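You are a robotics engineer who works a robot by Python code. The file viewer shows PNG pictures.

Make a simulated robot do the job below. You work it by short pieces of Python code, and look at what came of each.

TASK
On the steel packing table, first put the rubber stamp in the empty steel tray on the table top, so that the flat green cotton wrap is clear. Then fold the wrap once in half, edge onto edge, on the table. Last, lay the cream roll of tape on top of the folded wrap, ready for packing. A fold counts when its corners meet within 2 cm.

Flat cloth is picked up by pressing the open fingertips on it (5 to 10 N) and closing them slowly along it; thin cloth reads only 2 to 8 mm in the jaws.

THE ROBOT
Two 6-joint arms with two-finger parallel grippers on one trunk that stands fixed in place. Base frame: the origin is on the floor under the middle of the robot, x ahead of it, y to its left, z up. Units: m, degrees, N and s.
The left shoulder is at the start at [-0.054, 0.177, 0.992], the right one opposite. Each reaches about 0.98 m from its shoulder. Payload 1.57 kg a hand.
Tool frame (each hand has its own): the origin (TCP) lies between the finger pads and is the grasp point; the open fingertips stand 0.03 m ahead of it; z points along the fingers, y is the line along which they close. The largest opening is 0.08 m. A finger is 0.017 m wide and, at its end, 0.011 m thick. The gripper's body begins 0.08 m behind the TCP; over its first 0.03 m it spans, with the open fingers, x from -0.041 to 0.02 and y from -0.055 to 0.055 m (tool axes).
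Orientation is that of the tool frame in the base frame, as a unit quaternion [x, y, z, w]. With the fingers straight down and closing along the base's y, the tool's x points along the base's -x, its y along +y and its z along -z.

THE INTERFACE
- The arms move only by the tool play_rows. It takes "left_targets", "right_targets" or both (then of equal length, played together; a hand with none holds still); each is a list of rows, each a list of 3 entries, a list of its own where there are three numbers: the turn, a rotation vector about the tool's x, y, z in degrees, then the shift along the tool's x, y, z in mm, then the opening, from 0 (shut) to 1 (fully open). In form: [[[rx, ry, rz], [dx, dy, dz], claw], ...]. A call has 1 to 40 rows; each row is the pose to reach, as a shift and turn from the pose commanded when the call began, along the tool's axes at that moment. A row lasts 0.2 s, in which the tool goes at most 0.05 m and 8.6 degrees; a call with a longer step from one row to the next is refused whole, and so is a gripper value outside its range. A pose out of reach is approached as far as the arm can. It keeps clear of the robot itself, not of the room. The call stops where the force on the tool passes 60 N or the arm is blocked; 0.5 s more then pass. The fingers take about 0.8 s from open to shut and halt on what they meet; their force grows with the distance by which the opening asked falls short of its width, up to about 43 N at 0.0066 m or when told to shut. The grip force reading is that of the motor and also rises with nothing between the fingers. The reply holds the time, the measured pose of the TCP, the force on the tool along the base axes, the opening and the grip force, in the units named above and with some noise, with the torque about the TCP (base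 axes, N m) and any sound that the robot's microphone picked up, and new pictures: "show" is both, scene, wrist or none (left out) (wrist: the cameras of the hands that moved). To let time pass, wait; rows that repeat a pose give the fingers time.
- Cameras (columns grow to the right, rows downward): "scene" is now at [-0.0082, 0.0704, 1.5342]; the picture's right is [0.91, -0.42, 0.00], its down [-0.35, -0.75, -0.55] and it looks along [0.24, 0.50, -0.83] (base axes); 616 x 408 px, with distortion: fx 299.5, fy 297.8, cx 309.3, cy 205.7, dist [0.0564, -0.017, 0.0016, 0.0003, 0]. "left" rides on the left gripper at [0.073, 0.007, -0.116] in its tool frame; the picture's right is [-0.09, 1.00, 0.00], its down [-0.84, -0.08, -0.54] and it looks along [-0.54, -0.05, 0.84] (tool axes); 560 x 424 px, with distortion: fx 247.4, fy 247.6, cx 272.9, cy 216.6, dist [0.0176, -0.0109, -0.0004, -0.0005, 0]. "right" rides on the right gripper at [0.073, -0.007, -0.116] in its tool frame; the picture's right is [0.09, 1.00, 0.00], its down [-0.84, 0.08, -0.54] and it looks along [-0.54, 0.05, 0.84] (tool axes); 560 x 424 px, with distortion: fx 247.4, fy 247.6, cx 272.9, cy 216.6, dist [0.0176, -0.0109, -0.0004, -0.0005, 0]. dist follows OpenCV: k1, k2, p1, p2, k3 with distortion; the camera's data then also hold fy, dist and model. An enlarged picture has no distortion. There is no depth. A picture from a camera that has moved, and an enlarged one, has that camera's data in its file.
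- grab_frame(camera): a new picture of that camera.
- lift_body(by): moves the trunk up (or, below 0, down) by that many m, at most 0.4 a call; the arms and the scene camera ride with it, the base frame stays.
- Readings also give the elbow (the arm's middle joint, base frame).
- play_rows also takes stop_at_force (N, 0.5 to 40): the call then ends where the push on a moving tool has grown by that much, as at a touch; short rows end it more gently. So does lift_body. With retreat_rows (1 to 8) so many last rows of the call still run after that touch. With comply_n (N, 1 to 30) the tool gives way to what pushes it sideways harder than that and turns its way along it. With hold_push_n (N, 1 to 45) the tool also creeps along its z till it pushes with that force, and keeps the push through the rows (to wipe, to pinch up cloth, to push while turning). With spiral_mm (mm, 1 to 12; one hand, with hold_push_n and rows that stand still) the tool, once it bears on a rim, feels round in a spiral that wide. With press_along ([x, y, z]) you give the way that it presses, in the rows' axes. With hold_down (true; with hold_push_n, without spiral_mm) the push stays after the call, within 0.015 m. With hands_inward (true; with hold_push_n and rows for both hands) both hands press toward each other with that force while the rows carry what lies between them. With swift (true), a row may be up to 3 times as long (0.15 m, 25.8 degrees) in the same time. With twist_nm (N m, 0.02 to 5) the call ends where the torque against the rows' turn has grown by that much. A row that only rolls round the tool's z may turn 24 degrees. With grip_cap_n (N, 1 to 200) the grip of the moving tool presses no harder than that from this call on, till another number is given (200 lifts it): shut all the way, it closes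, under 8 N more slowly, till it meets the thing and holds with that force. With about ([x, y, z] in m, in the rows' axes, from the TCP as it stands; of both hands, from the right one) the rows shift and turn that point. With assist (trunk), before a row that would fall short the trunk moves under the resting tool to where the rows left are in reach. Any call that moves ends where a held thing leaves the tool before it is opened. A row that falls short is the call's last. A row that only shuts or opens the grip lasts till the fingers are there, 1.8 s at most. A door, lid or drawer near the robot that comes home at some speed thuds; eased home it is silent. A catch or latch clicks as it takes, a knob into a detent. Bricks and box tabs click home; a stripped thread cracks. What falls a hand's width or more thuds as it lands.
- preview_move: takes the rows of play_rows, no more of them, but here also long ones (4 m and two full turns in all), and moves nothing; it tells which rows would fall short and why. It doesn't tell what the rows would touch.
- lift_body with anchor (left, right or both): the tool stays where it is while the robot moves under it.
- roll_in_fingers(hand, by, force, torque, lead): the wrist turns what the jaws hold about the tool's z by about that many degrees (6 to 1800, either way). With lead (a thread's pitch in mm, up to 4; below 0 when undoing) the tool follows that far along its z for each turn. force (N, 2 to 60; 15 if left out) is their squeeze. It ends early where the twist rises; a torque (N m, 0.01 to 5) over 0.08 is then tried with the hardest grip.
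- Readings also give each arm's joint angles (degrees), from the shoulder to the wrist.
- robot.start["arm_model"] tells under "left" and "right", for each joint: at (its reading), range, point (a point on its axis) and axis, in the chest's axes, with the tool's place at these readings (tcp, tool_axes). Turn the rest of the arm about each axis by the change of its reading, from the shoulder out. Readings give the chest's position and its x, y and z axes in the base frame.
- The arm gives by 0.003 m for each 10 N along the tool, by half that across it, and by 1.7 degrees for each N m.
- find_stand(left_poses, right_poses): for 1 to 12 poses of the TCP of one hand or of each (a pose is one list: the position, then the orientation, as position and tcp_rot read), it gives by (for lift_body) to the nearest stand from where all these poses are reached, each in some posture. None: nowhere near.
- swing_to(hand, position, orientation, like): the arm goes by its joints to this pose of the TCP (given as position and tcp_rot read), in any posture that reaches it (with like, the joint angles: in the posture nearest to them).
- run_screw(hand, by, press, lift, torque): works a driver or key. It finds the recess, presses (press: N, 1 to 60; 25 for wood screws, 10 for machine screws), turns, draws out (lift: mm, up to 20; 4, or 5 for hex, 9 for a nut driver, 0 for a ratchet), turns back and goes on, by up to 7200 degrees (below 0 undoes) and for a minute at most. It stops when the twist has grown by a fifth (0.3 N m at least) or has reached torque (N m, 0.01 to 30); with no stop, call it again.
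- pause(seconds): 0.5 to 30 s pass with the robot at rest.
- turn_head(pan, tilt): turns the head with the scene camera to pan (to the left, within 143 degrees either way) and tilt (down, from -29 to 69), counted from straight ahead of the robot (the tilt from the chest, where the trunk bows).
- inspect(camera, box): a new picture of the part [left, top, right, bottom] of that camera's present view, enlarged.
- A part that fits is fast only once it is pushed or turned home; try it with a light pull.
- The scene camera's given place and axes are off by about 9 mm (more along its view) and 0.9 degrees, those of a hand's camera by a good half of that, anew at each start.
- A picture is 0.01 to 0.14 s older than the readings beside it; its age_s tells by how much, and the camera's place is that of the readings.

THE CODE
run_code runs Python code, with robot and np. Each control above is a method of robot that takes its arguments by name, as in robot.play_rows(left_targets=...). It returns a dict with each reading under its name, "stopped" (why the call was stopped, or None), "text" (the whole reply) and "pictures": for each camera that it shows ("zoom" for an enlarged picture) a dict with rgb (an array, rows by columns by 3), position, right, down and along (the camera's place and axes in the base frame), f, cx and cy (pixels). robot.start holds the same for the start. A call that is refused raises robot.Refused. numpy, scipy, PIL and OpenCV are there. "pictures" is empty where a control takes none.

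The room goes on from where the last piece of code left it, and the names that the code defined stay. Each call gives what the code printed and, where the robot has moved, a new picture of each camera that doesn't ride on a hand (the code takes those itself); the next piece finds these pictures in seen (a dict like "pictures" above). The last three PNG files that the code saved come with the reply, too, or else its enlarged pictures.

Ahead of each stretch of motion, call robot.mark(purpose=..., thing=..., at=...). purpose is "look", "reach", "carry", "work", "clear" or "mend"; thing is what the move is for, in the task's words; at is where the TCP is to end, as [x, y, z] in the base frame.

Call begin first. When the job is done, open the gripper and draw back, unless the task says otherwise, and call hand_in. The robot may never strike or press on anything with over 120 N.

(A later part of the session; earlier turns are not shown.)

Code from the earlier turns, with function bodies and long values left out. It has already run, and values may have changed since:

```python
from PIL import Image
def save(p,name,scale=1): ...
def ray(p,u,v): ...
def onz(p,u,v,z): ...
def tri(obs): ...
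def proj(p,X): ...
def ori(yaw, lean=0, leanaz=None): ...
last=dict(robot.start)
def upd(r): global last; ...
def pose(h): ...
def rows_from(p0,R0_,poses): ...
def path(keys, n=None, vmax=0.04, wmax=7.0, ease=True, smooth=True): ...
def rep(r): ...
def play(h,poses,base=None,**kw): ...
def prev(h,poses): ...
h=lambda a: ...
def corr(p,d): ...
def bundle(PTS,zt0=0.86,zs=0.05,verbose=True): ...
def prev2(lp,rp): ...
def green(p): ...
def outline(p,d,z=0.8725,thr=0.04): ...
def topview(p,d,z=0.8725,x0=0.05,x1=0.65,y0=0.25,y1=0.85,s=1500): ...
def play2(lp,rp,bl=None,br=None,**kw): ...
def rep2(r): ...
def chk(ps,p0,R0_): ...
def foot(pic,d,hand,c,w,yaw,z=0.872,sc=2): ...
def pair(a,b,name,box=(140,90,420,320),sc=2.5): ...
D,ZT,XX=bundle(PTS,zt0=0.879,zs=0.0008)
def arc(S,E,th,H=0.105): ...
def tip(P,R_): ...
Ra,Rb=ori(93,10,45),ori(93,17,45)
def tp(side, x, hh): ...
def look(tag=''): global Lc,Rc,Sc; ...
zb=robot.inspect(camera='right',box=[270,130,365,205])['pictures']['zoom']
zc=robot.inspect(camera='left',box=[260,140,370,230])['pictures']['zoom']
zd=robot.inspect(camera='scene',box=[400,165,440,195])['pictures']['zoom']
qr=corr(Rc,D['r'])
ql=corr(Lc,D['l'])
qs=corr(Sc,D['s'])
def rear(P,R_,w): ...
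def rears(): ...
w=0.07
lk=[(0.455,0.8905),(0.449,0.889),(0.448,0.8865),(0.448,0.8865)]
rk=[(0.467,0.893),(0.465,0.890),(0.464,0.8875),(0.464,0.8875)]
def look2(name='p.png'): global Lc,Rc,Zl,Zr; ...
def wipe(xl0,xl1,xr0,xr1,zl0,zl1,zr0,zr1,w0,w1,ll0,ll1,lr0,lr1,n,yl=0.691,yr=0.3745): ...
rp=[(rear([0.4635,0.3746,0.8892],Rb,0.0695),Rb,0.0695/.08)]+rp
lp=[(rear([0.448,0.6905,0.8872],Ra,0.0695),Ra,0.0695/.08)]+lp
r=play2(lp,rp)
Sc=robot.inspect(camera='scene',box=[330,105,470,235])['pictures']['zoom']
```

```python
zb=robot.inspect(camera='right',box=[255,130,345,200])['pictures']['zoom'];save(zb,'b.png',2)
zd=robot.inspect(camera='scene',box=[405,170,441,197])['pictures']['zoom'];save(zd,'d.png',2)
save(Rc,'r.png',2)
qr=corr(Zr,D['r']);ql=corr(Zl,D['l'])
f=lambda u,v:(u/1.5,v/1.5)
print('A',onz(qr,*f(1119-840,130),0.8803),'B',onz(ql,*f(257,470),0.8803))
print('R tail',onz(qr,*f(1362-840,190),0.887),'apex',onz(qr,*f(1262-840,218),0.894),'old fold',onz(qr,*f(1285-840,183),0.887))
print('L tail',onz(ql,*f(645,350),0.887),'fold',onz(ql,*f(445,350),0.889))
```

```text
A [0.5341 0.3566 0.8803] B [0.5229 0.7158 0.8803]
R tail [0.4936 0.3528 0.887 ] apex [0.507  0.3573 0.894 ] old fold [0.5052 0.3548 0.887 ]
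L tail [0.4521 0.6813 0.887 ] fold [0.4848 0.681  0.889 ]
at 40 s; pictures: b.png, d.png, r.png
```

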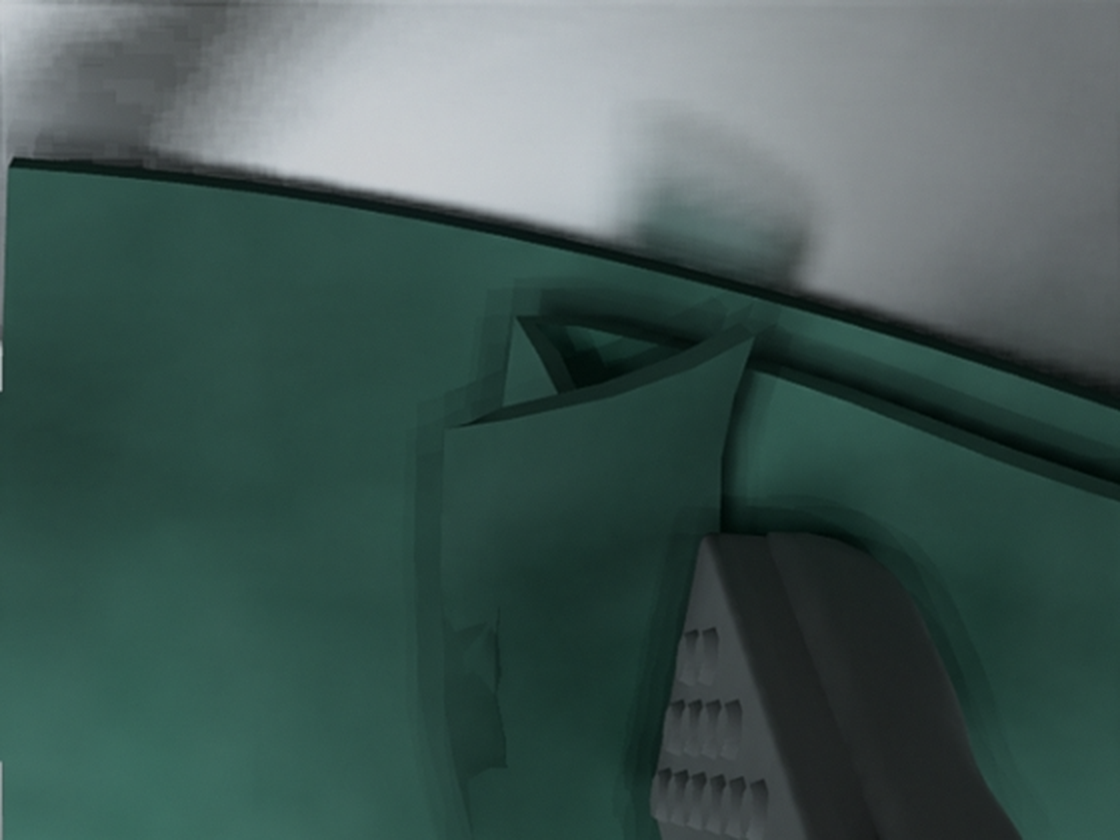

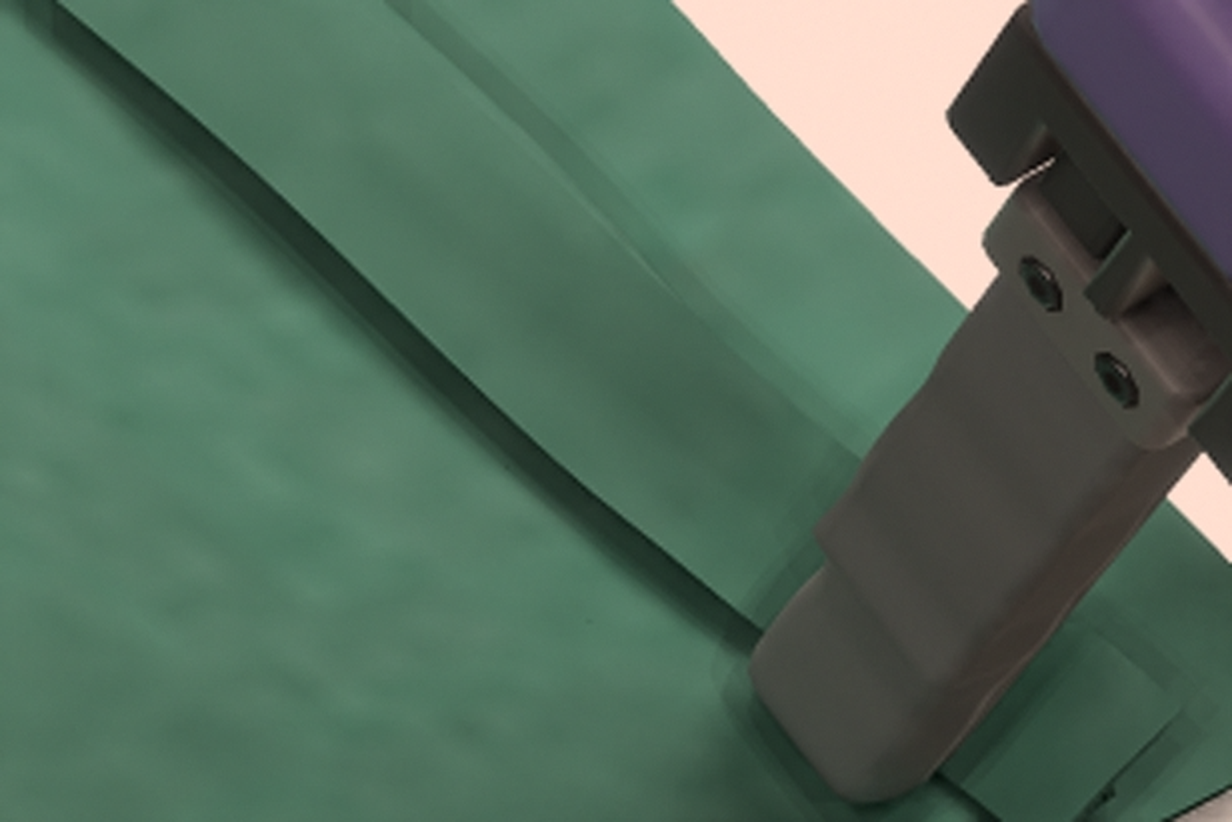

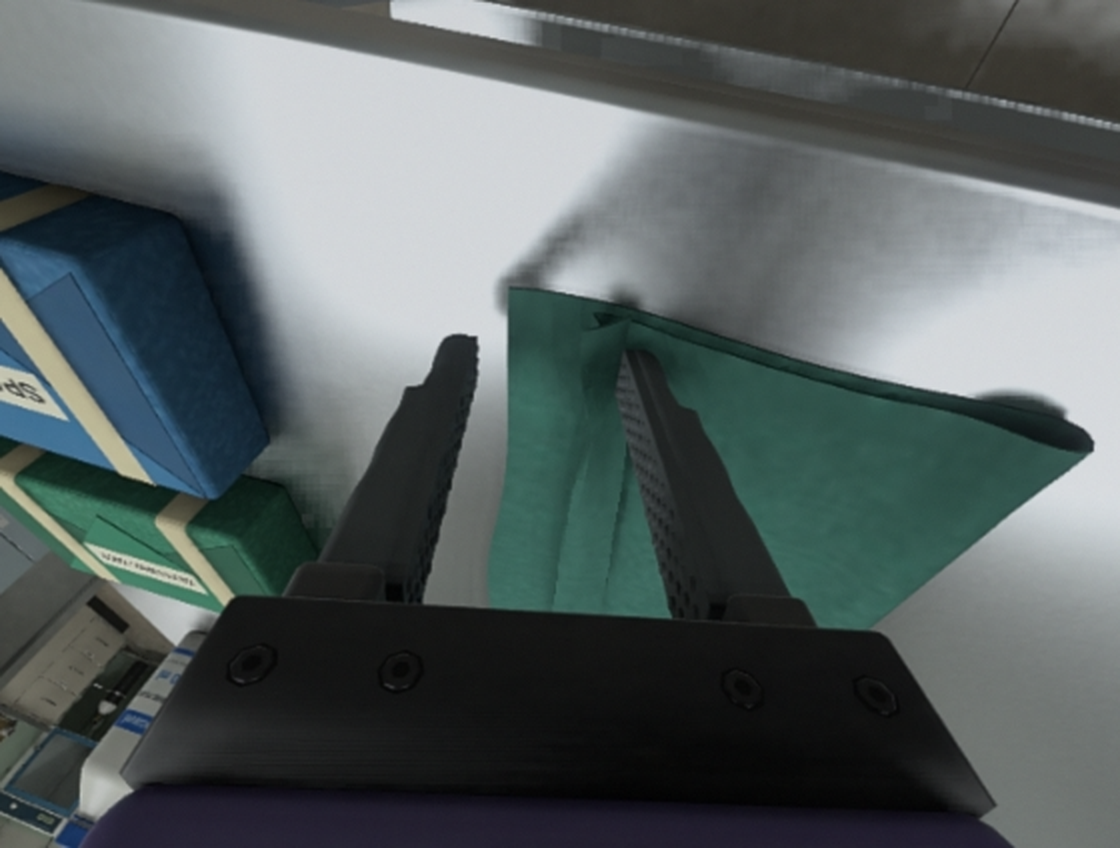

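```python
w=0.046
pts=[(0.498,0.8885,18.5),(0.503,0.8895,19),(0.507,0.892,19.5),(0.511,0.8955,20),(0.515,0.8985,20.5),(0.521,0.900,21),(0.528,0.899,21.5),(0.535,0.896,22),(0.540,0.893,22.5)]
rp=[(rear([x,0.3745,z],ori(93,l,45),w),ori(93,l,45),w/.08) for x,z,l in pts]
t=prev('right',rp);print(t)
robot.mark(purpose='mend',thing='green cotton wrap',at=rp[-1][0].tolist())
r=play('right',rp[:6]);rep2(r);rears()
Rc=robot.grab_frame(camera='right')['pictures']['right'];save(Rc,'r.png',2)
zb=robot.inspect(camera='right',box=[245,125,365,245])['pictures']['zoom'];save(zb,'b.png',2)
zd=robot.inspect(camera='scene',box=[385,145,455,205])['pictures']['zoom'];save(zd,'d.png',2)
```

```text
every row is in reach
stopped None t 41.4 chest [-0.0836, 0.0016, 0.9972]
left [0.4964, 0.6904, 0.9218] [0.722, -0.685, 0.002, -0.097] [0.3, -0.6, -0.7] [-0.02, -0.02, -0.02] 0.0456 0.0 [44.3, 53.0, 0.0, 88.2, 5.5, 73.0, 48.3]
right [0.5372, 0.3683, 0.935] [0.713, -0.677, 0.004, -0.179] [0.5, 0.6, 0.6] [0.0, 0.02, -0.01] 0.0456 0.1 [-43.9, 58.0, 0.0, 82.8, -5.4, 63.4, -48.8]
left rear tip [0.4779 0.6935 0.8891] w 0.0456 F [0.3, -0.6, -0.7]
right rear tip [0.5226 0.3754 0.901 ] w 0.0456 F [0.5, 0.6, 0.6]
at 41 s; pictures: scene, r.png, b.png, d.png
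```

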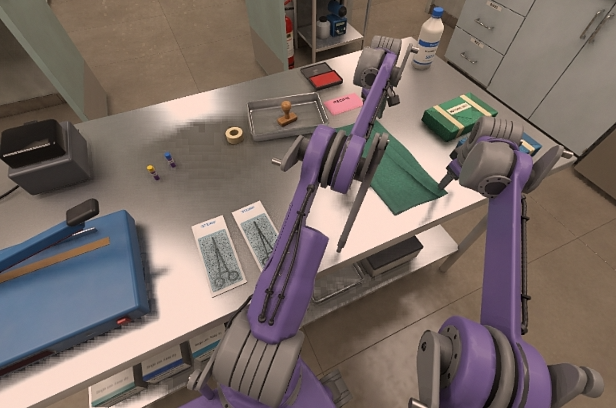

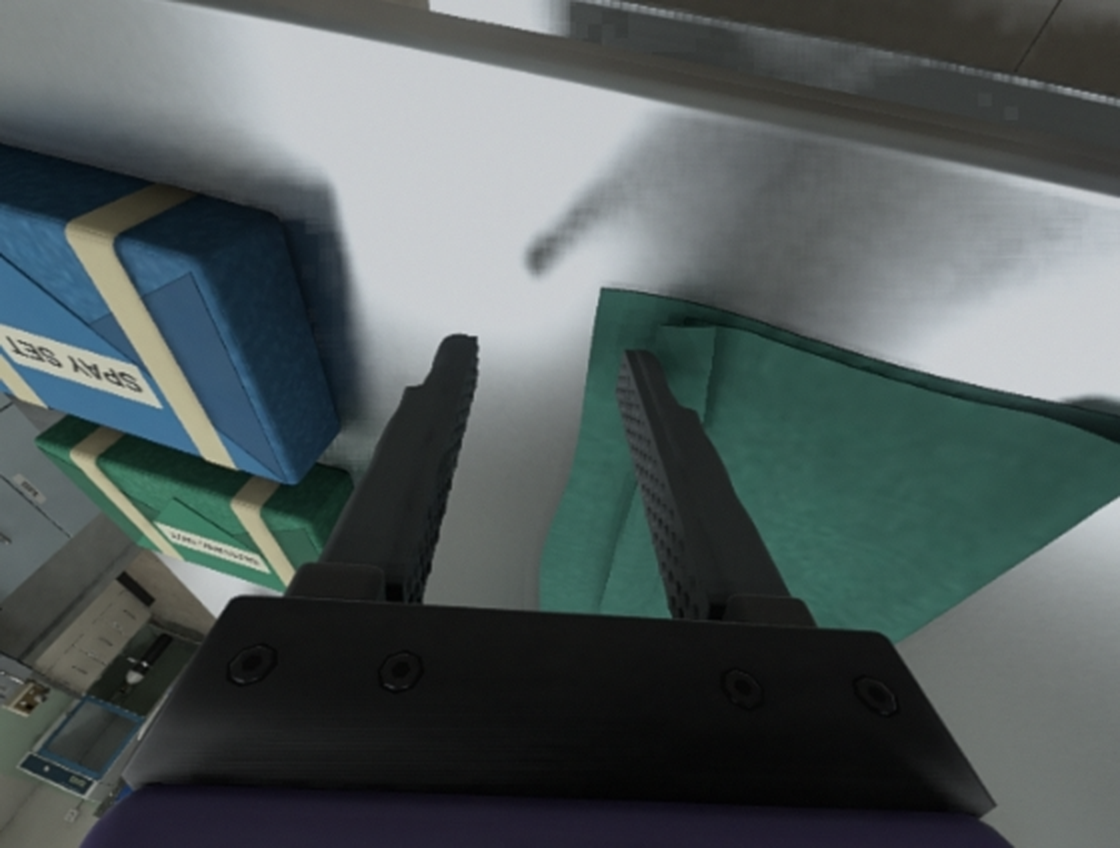

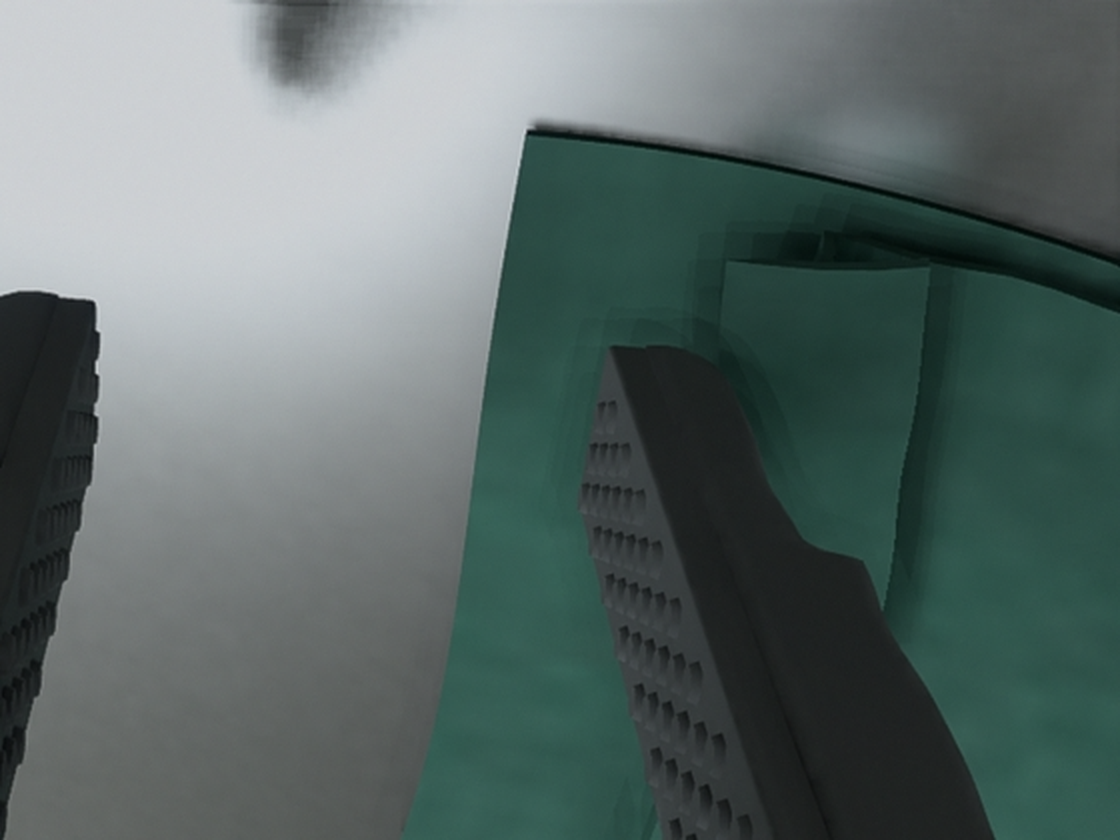

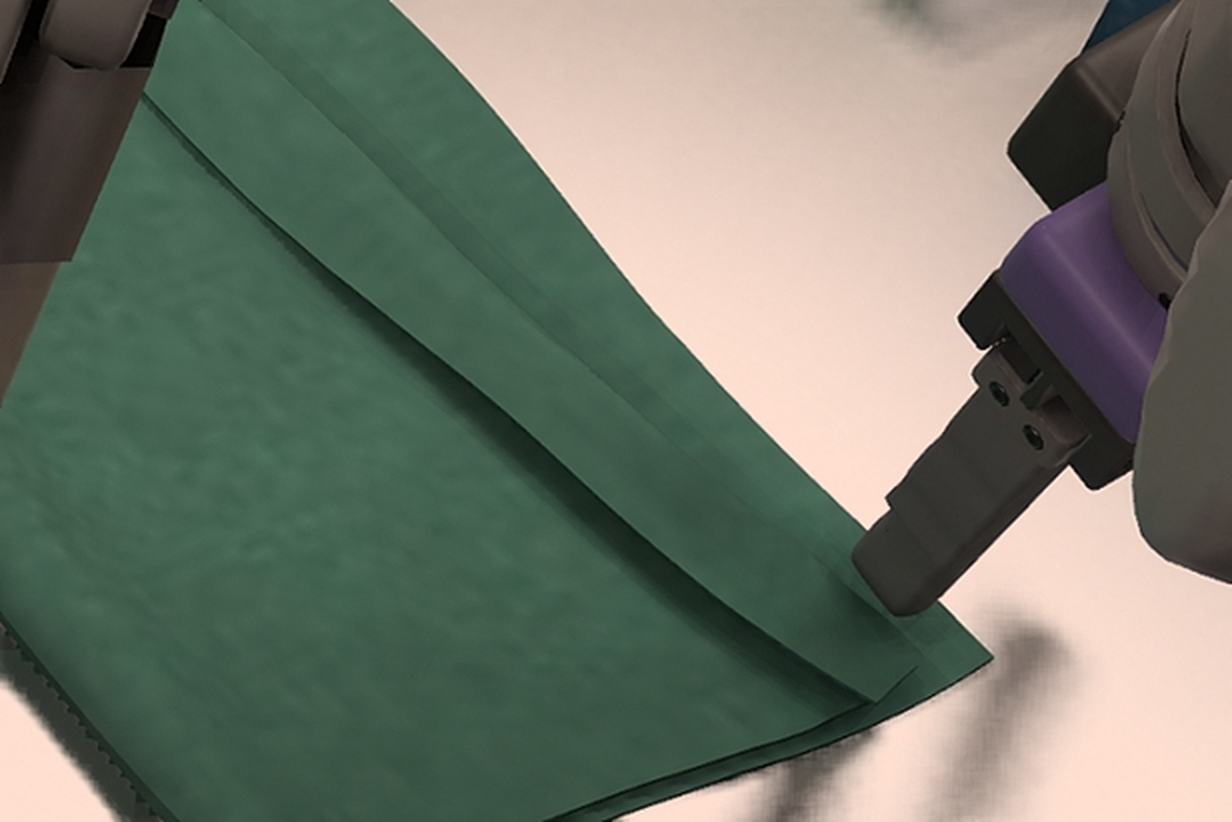

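```python
qb=corr(zb,D['r']);qd=corr(zd,D['s'])
g=lambda u,v:(u/2-.25,v/2-.25)
print('A',tri([(qb,*g(526,131)),(qd,*g(993,658))]))
print('tail',tri([(qb,*g(930,265)),(qd,*g(872,703))]))
print('apex',tri([(qb,*g(726,262)),(qd,*g(918,668))]))
print('fold',tri([(qb,*g(822,232)),(qd,*g(938,675))]))
# the free edge along its length: scene rays against the right camera's trace
qr=corr(Rc,D['r'])
for px in ((800,660),(720,603),(600,500),(480,395),(330,272),(200,150)):
    print(px,[onz(qd,*g(*px),z) for z in (0.886,0.894)])
for px in ((925,330),(910,450),(895,560)):
    print(px,[onz(qb,*g(*px),z) for z in (0.886,0.894)])
ze=robot.inspect(camera='scene',box=[418,180,448,200])['pictures']['zoom'];save(ze,'e.png',2)
Zl=robot.inspect(camera='left',box=[230,0,400,240])['pictures']['zoom'];save(Zl,'c.png',2)
```

```text
A (array([0.5336, 0.357 , 0.8796]), [0.0008, 0.0008])
tail (array([0.4955, 0.3534, 0.8912]), [0.0006, 0.0006])
apex (array([0.512 , 0.3586, 0.8885]), [0.0017, 0.0017])
fold (array([0.5059, 0.3497, 0.8977]), [0.0, 0.0])
(800, 660) [array([0.4932, 0.3695, 0.886 ]), array([0.487 , 0.3659, 0.894 ])]
(720, 603) [array([0.4879, 0.3879, 0.886 ]), array([0.4818, 0.384 , 0.894 ])]
(600, 500) [array([0.4825, 0.4198, 0.886 ]), array([0.4765, 0.4155, 0.894 ])]
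(480, 395) [array([0.4772, 0.4534, 0.886 ]), array([0.4713, 0.4487, 0.894 ])]
(330, 272) [array([0.469 , 0.4954, 0.886 ]), array([0.4631, 0.4901, 0.894 ])]
(200, 150) [array([0.4641, 0.5371, 0.886 ]), array([0.4583, 0.5314, 0.894 ])]
(925, 330) [array([0.4928, 0.3639, 0.886 ]), array([0.4942, 0.3587, 0.894 ])]
(910, 450) [array([0.4894, 0.3776, 0.886 ]), array([0.491 , 0.3716, 0.894 ])]
(895, 560) [array([0.486 , 0.3917, 0.886 ]), array([0.4878, 0.3849, 0.894 ])]
at 41 s; pictures: e.png, c.png
```

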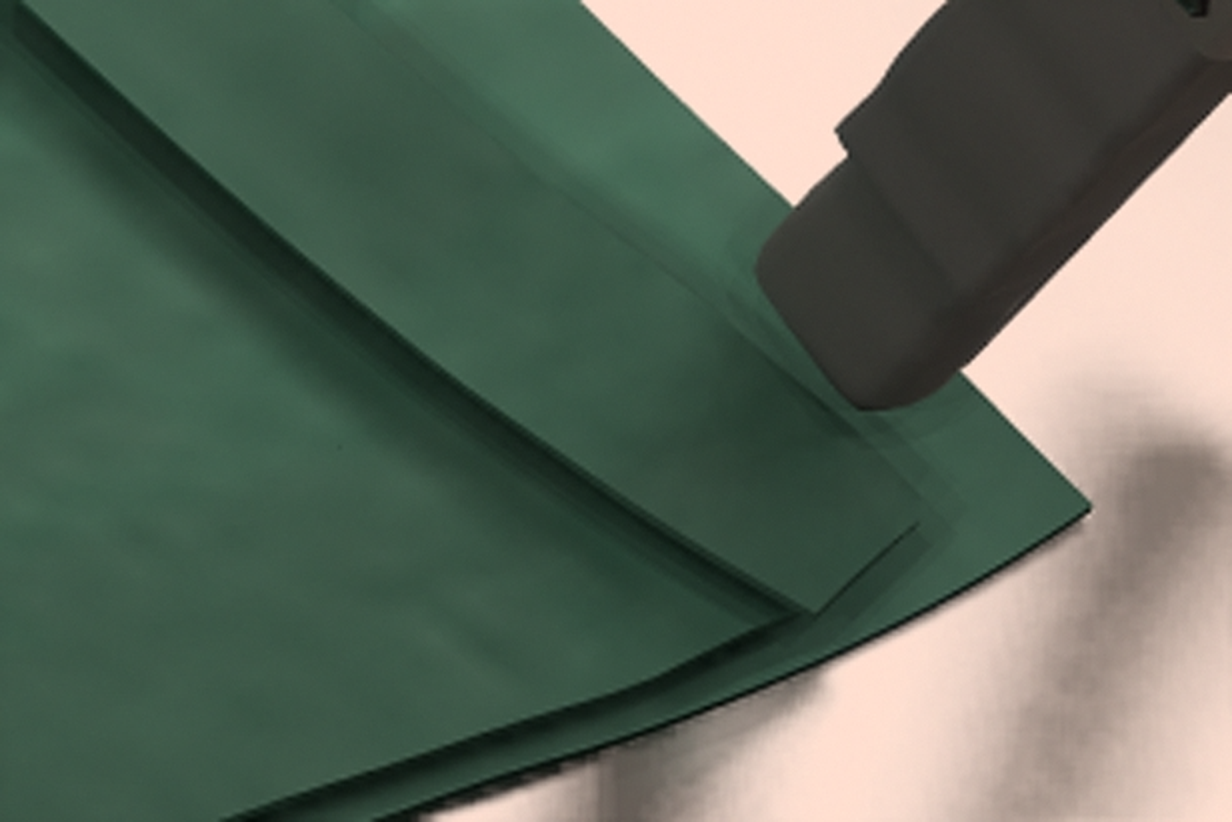

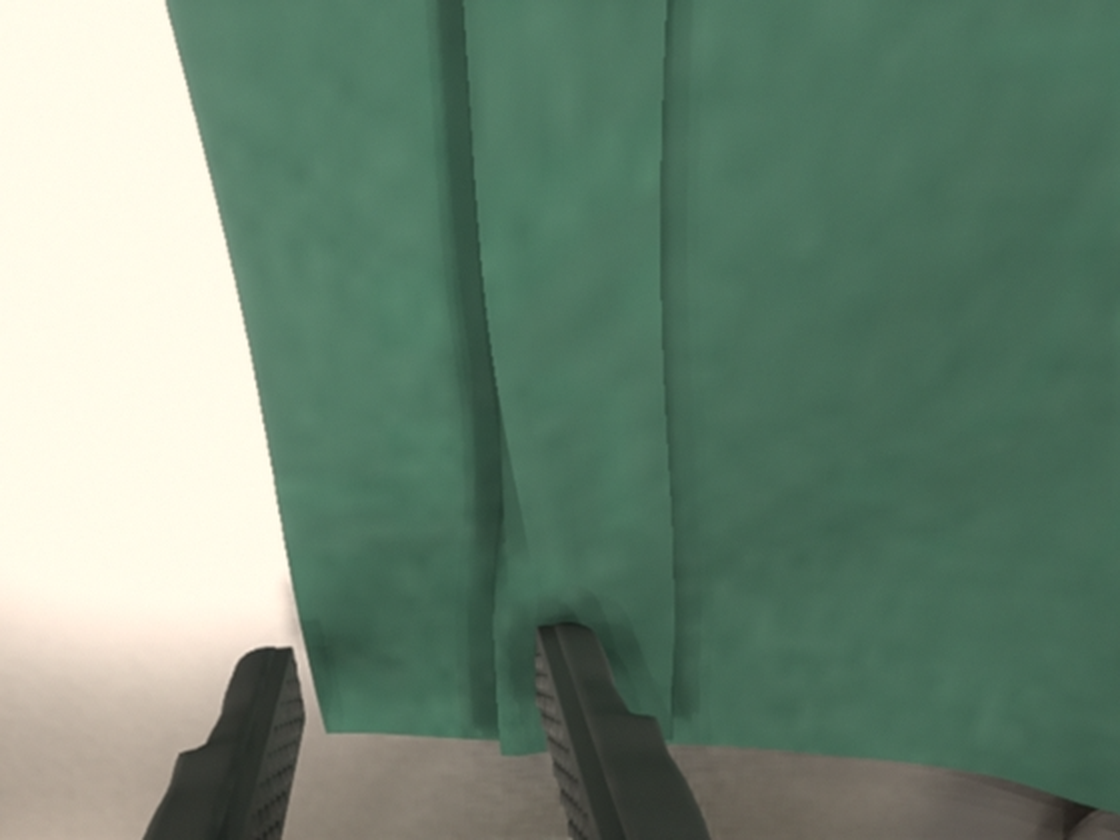

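```python
Rp=ori(103,27,85);w=0.046
print(Rp.as_matrix())
for P in ([0.468,0.42,0.888],[0.50,0.395,0.888],[0.535,0.37,0.895]):
    print(P,prev('right',[(rear(P,Rp,w),Rp,w/.08)]))
```

```text
[[ 0.234  -0.9714  0.0396]
 [-0.8711 -0.1914  0.4523]
 [-0.4318 -0.1403 -0.891 ]]
[0.468, 0.42, 0.888] every row is in reach
[0.5, 0.395, 0.888] every row is in reach
[0.535, 0.37, 0.895] every row is in reach
at 41 s; pictures: scene
```

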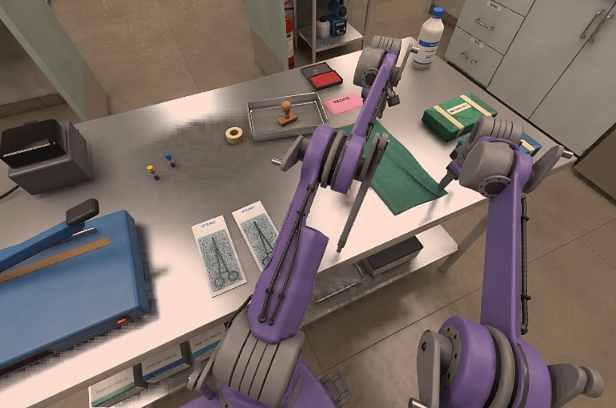

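```python
ok=None
for yaw,le in ((95,24),(95,27),(95,30),(92,30),(92,33)):
    Rp=ori(yaw,le,yaw-2)
    t=prev('right',[(rear(P,Rp,w),Rp,w/.08) for P in ([0.468,0.42,0.897],[0.468,0.42,0.888],[0.50,0.395,0.888],[0.535,0.37,0.895])])
    print(yaw,le,t[:150])
    if t.startswith('every'): ok=Rp;break
if ok is not None:
    robot.mark(purpose='mend',thing='green cotton wrap',at=rear([0.468,0.415,0.888],Rp,w).tolist())
    pr,Rr=pose('right')
    r=play('right',path([(pr,Rr,w/.08),(rear([0.485,0.402,0.904],Rp,w),Rp,w/.08),(rear([0.470,0.415,0.896],Rp,w),Rp,w/.08)],n=6));rears()
    pr,Rr=pose('right')
    r=play('right',[(pr+[0,0,-0.002*i],Rr,w/.08) for i in range(1,7)],stop_at_force=1.5);rep2(r);rears()
    Rc=robot.grab_frame(camera='right')['pictures']['right'];save(Rc,'r.png',2)
    zb=robot.inspect(camera='right',box=[215,95,355,235])['pictures']['zoom'];save(zb,'b.png',2)
```

```text
95 24 right hand would fall short: row 4 (row 4: the arm is stretched; short by 0.043 m and 0.0 degrees; the last pose is in reach with the trunk moved by 0
95 27 right hand would fall short: row 4 (row 4: the arm is stretched; short by 0.012 m and 0.0 degrees; the last pose is in reach with the trunk moved by 0
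95 30 every row is in reach
left rear tip [0.4778 0.6936 0.8891] w 0.0456 F [0.3, -0.9, 0.2]
right rear tip [0.4687 0.4129 0.8932] w 0.0456 F [-0.2, -0.1, -0.4]
stopped stopped in row 6 (right hand): the force on the tool changed by as much as was asked; the commanded pose now lies on the row's line, as far along as the tool got t 44.5 chest [-0.0838, 0.0015, 0.9971]
left [0.4963, 0.6904, 0.9219] [0.722, -0.685, 0.002, -0.097] [-0.4, -0.4, -0.2] [-0.01, 0.0, -0.02] 0.0456 0.1 [44.3, 53.0, 0.0, 88.2, 5.5, 73.0, 48.3]
right [0.4927, 0.4015, 0.9138] [0.712, -0.652, -0.183, -0.185] [-0.4, 0.1, 0.4] [-0.01, 0.03, 0.03] 0.0456 0.1 [-41.4, 57.7, 0.0, 89.0, 19.8, 65.9, -60.1]
left rear tip [0.4778 0.6935 0.8892] w 0.0456 F [-0.4, -0.4, -0.2]
right rear tip [0.4694 0.4147 0.8873] w 0.0456 F [-0.4, 0.1, 0.4]
at 44 s; pictures: scene, r.png, b.png
```

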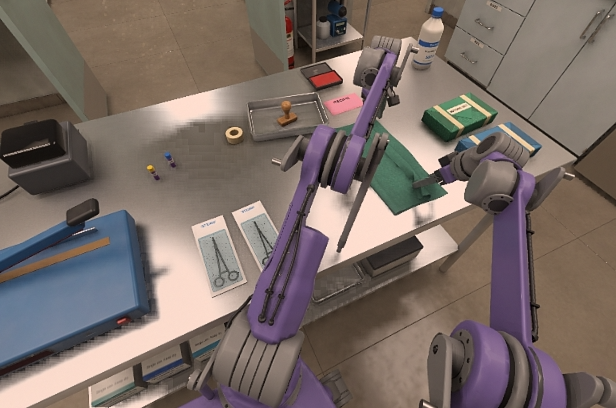

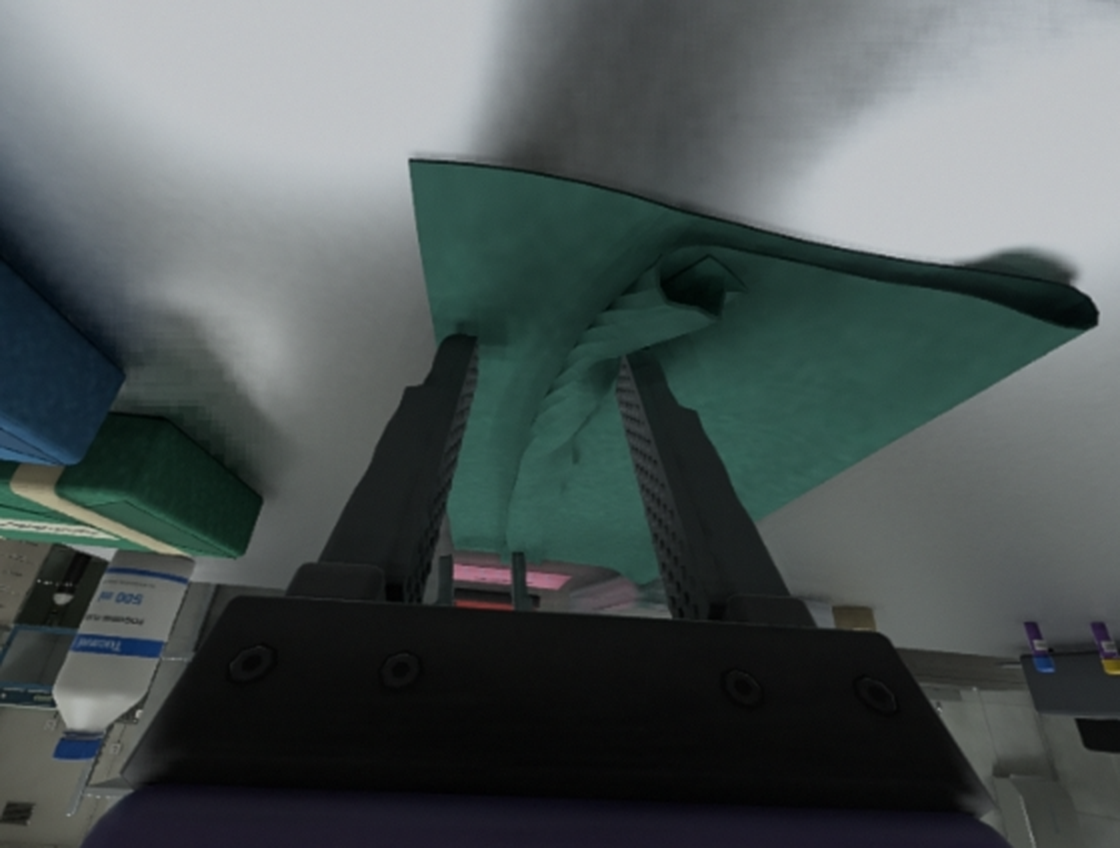

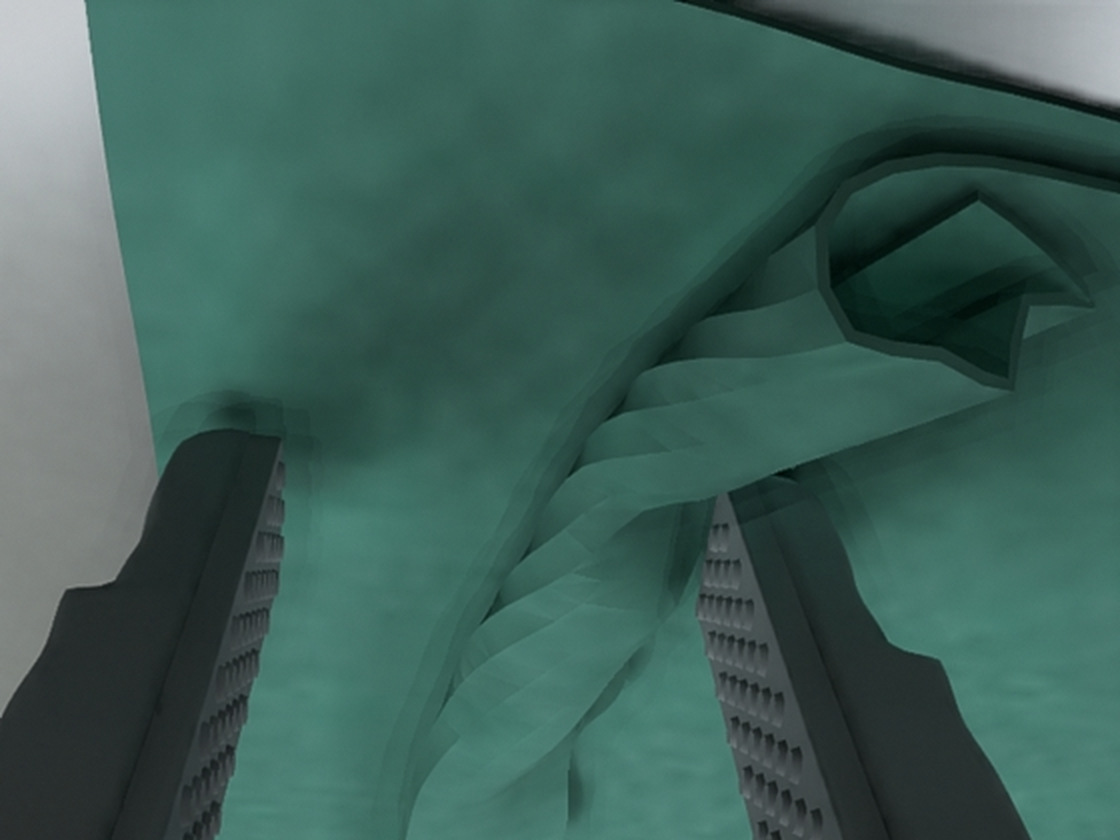

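```python
zd=robot.inspect(camera='scene',box=[385,150,457,215])['pictures']['zoom'];save(zd,'d.png',2)
ze=robot.inspect(camera='scene',box=[405,172,445,204])['pictures']['zoom'];save(ze,'e.png',2)
zf=robot.inspect(camera='right',box=[295,110,385,190])['pictures']['zoom'];save(zf,'f.png',2)
print(r['text'])
```

```text
time: 44.5
left_position: [0.4963, 0.6904, 0.9219]
left_tcp_rot: [0.722, -0.685, 0.002, -0.097]
left_contact_force: [-0.4, -0.4, -0.2]
left_torque: [-0.01, 0.0, -0.02]
left_gripper_width: 0.0456
left_finger_force: 0.1
left_joint angles: [44.3, 53.0, 0.0, 88.2, 5.5, 73.0, 48.3]
left_elbow: [0.1691, 0.3657, 1.1709]
right_position: [0.4927, 0.4015, 0.9138]
right_tcp_rot: [0.712, -0.652, -0.183, -0.185]
right_contact_force: [-0.4, 0.1, 0.4]
right_torque: [-0.01, 0.03, 0.03]
right_gripper_width: 0.0456
right_finger_force: 0.1
right_joint angles: [-41.4, 57.7, 0.0, 89.0, 19.8, 65.9, -60.1]
right_elbow: [0.1876, 0.0142, 1.1426]
right joints allow a turn about the tool's z of: [230.0, -110.0]
trunk travel left (down, up): [-0.275, 0.053]
chest position: [-0.0838, 0.0015, 0.9971]
chest axes: [[0.9899, 0.0, -0.1418], [0.0, 1.0, 0.0001], [0.1418, -0.0001, 0.9899]]
head pan, tilt: [64.9, 56.3]
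stopped in row 6 (right hand): the force on the tool changed by as much as was asked; the commanded pose now lies on the row's line, as far along as the tool got
at 44 s; pictures: d.png, e.png, f.png
```

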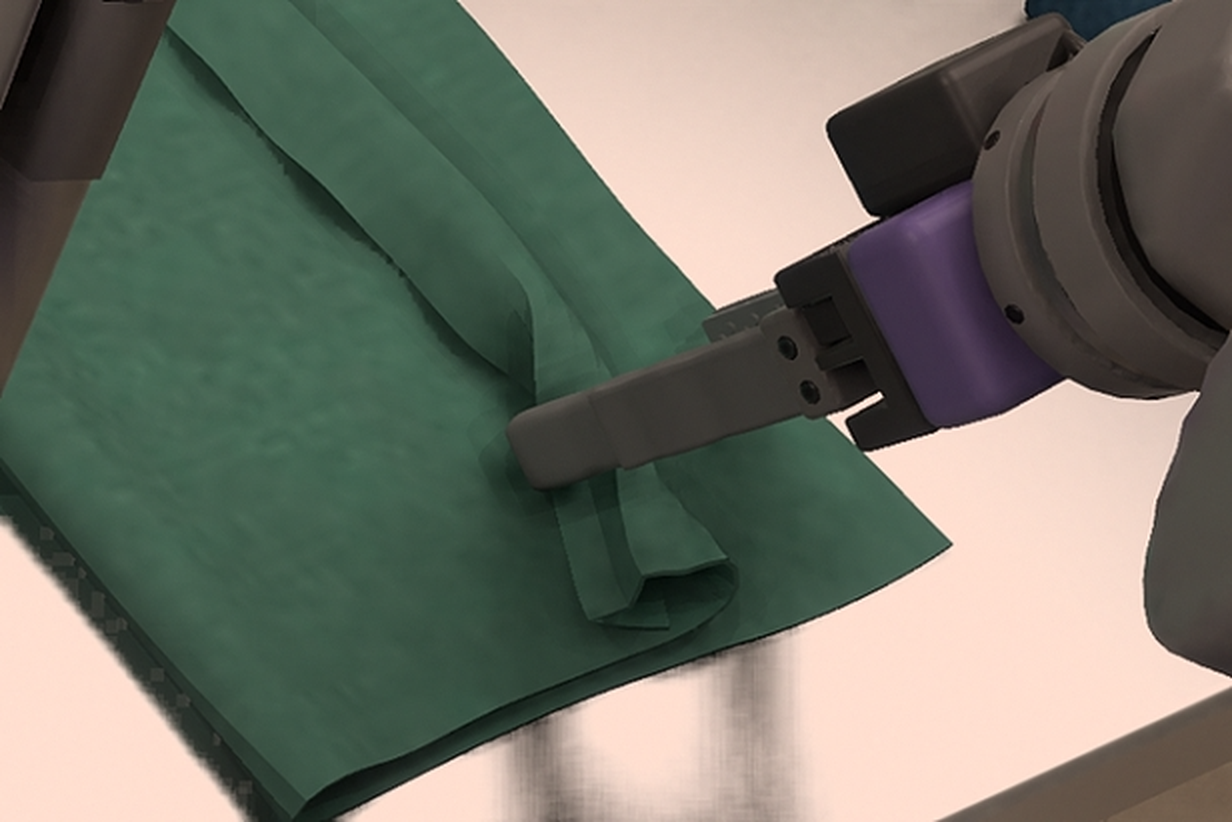

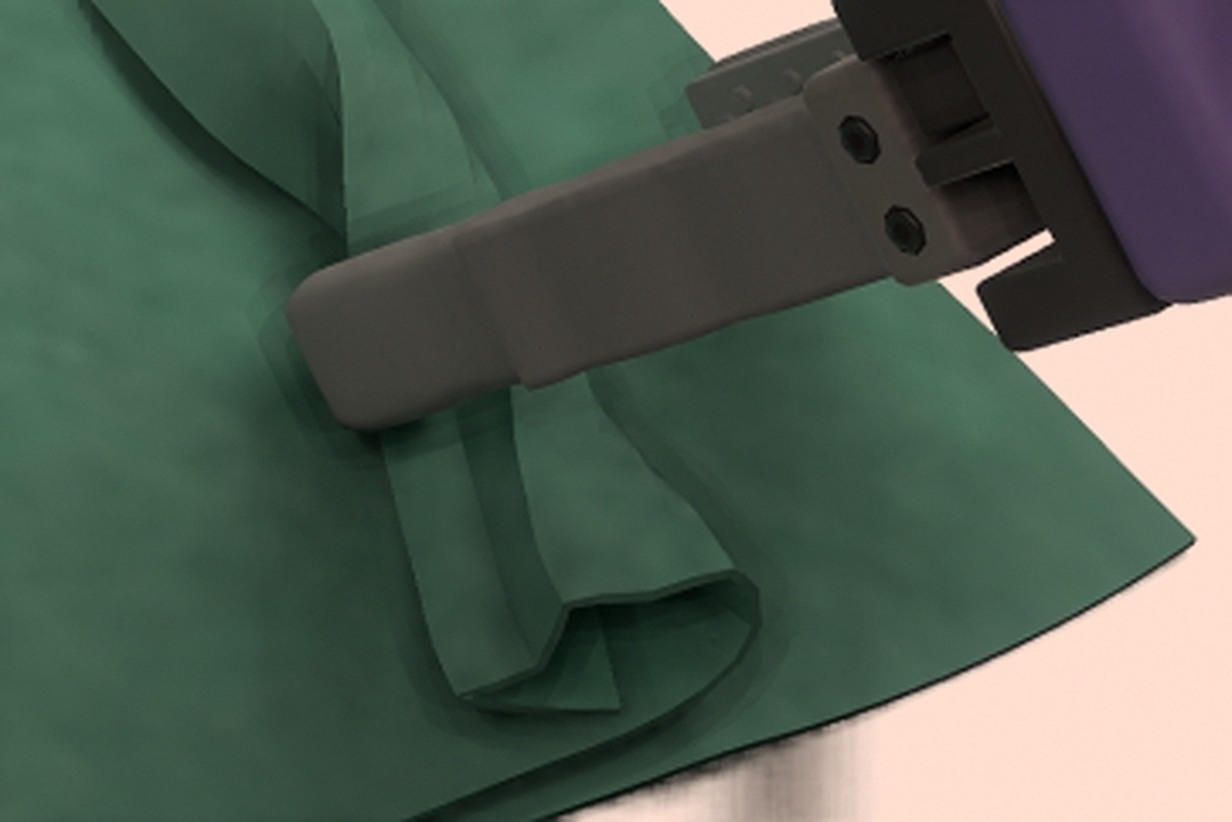

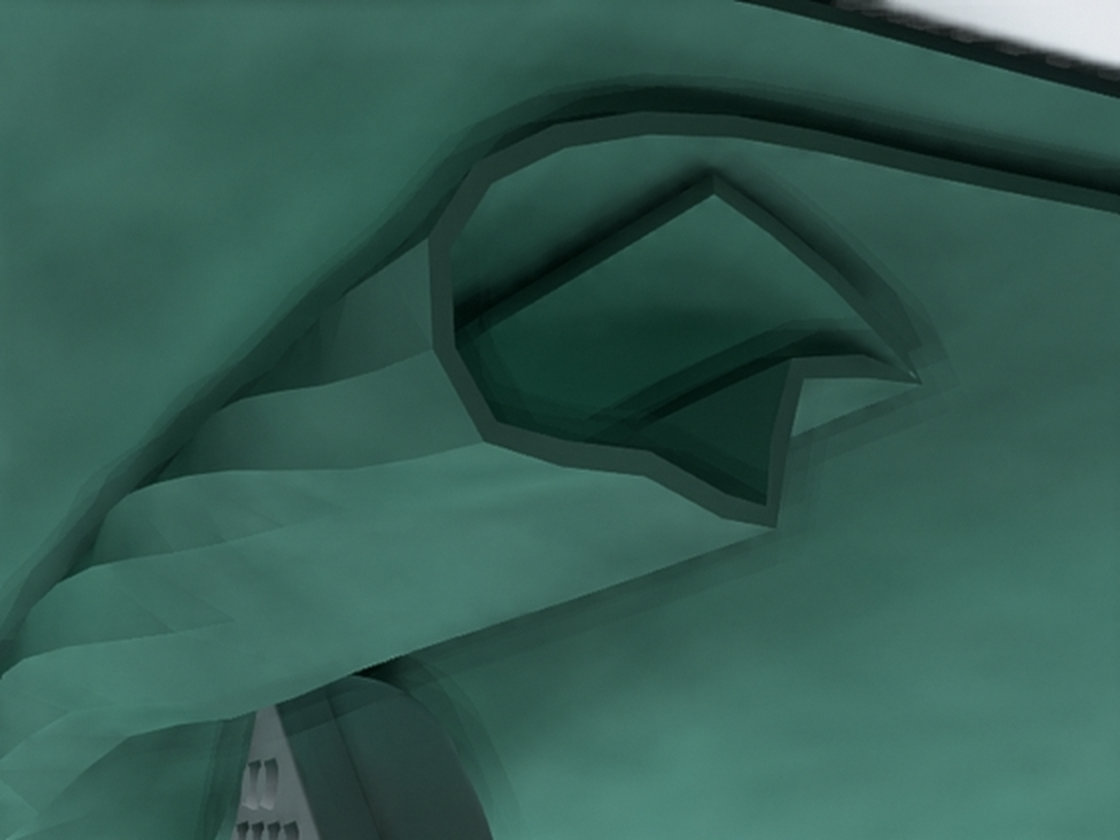

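```python
pr,Rr=pose('right')
robot.mark(purpose='mend',thing='green cotton wrap',at=(pr+[0,0,0.04]).tolist())
r=play('right',[(pr+[0,0,z],Rr,w/.08) for z in (0.004,0.014,0.028,0.038,0.04)]);rep2(r);rears()
Rc=robot.grab_frame(camera='right')['pictures']['right'];save(Rc,'r.png',2)
zb=robot.inspect(camera='right',box=[230,70,390,230])['pictures']['zoom'];save(zb,'b.png',2)
zd=robot.inspect(camera='scene',box=[385,150,457,215])['pictures']['zoom'];save(zd,'d.png',2)
```

```text
stopped None t 45.6 chest [-0.0837, 0.0016, 0.9971]
left [0.4963, 0.6905, 0.9218] [0.722, -0.685, 0.002, -0.097] [-0.7, 0.4, -0.4] [0.0, -0.01, -0.02] 0.0456 0.0 [44.3, 53.0, 0.0, 88.2, 5.5, 73.0, 48.3]
right [0.4921, 0.402, 0.954] [0.713, -0.651, -0.184, -0.184] [-0.1, -0.2, 0.0] [-0.02, 0.0, 0.04] 0.0456 0.1 [-41.7, 57.1, 0.0, 82.4, 19.6, 65.8, -59.9]
left rear tip [0.4778 0.6936 0.8891] w 0.0456 F [-0.7, 0.4, -0.4]
right rear tip [0.4687 0.4151 0.9275] w 0.0456 F [-0.1, -0.2, 0.0]
at 46 s; pictures: scene, r.png, b.png, d.png
```

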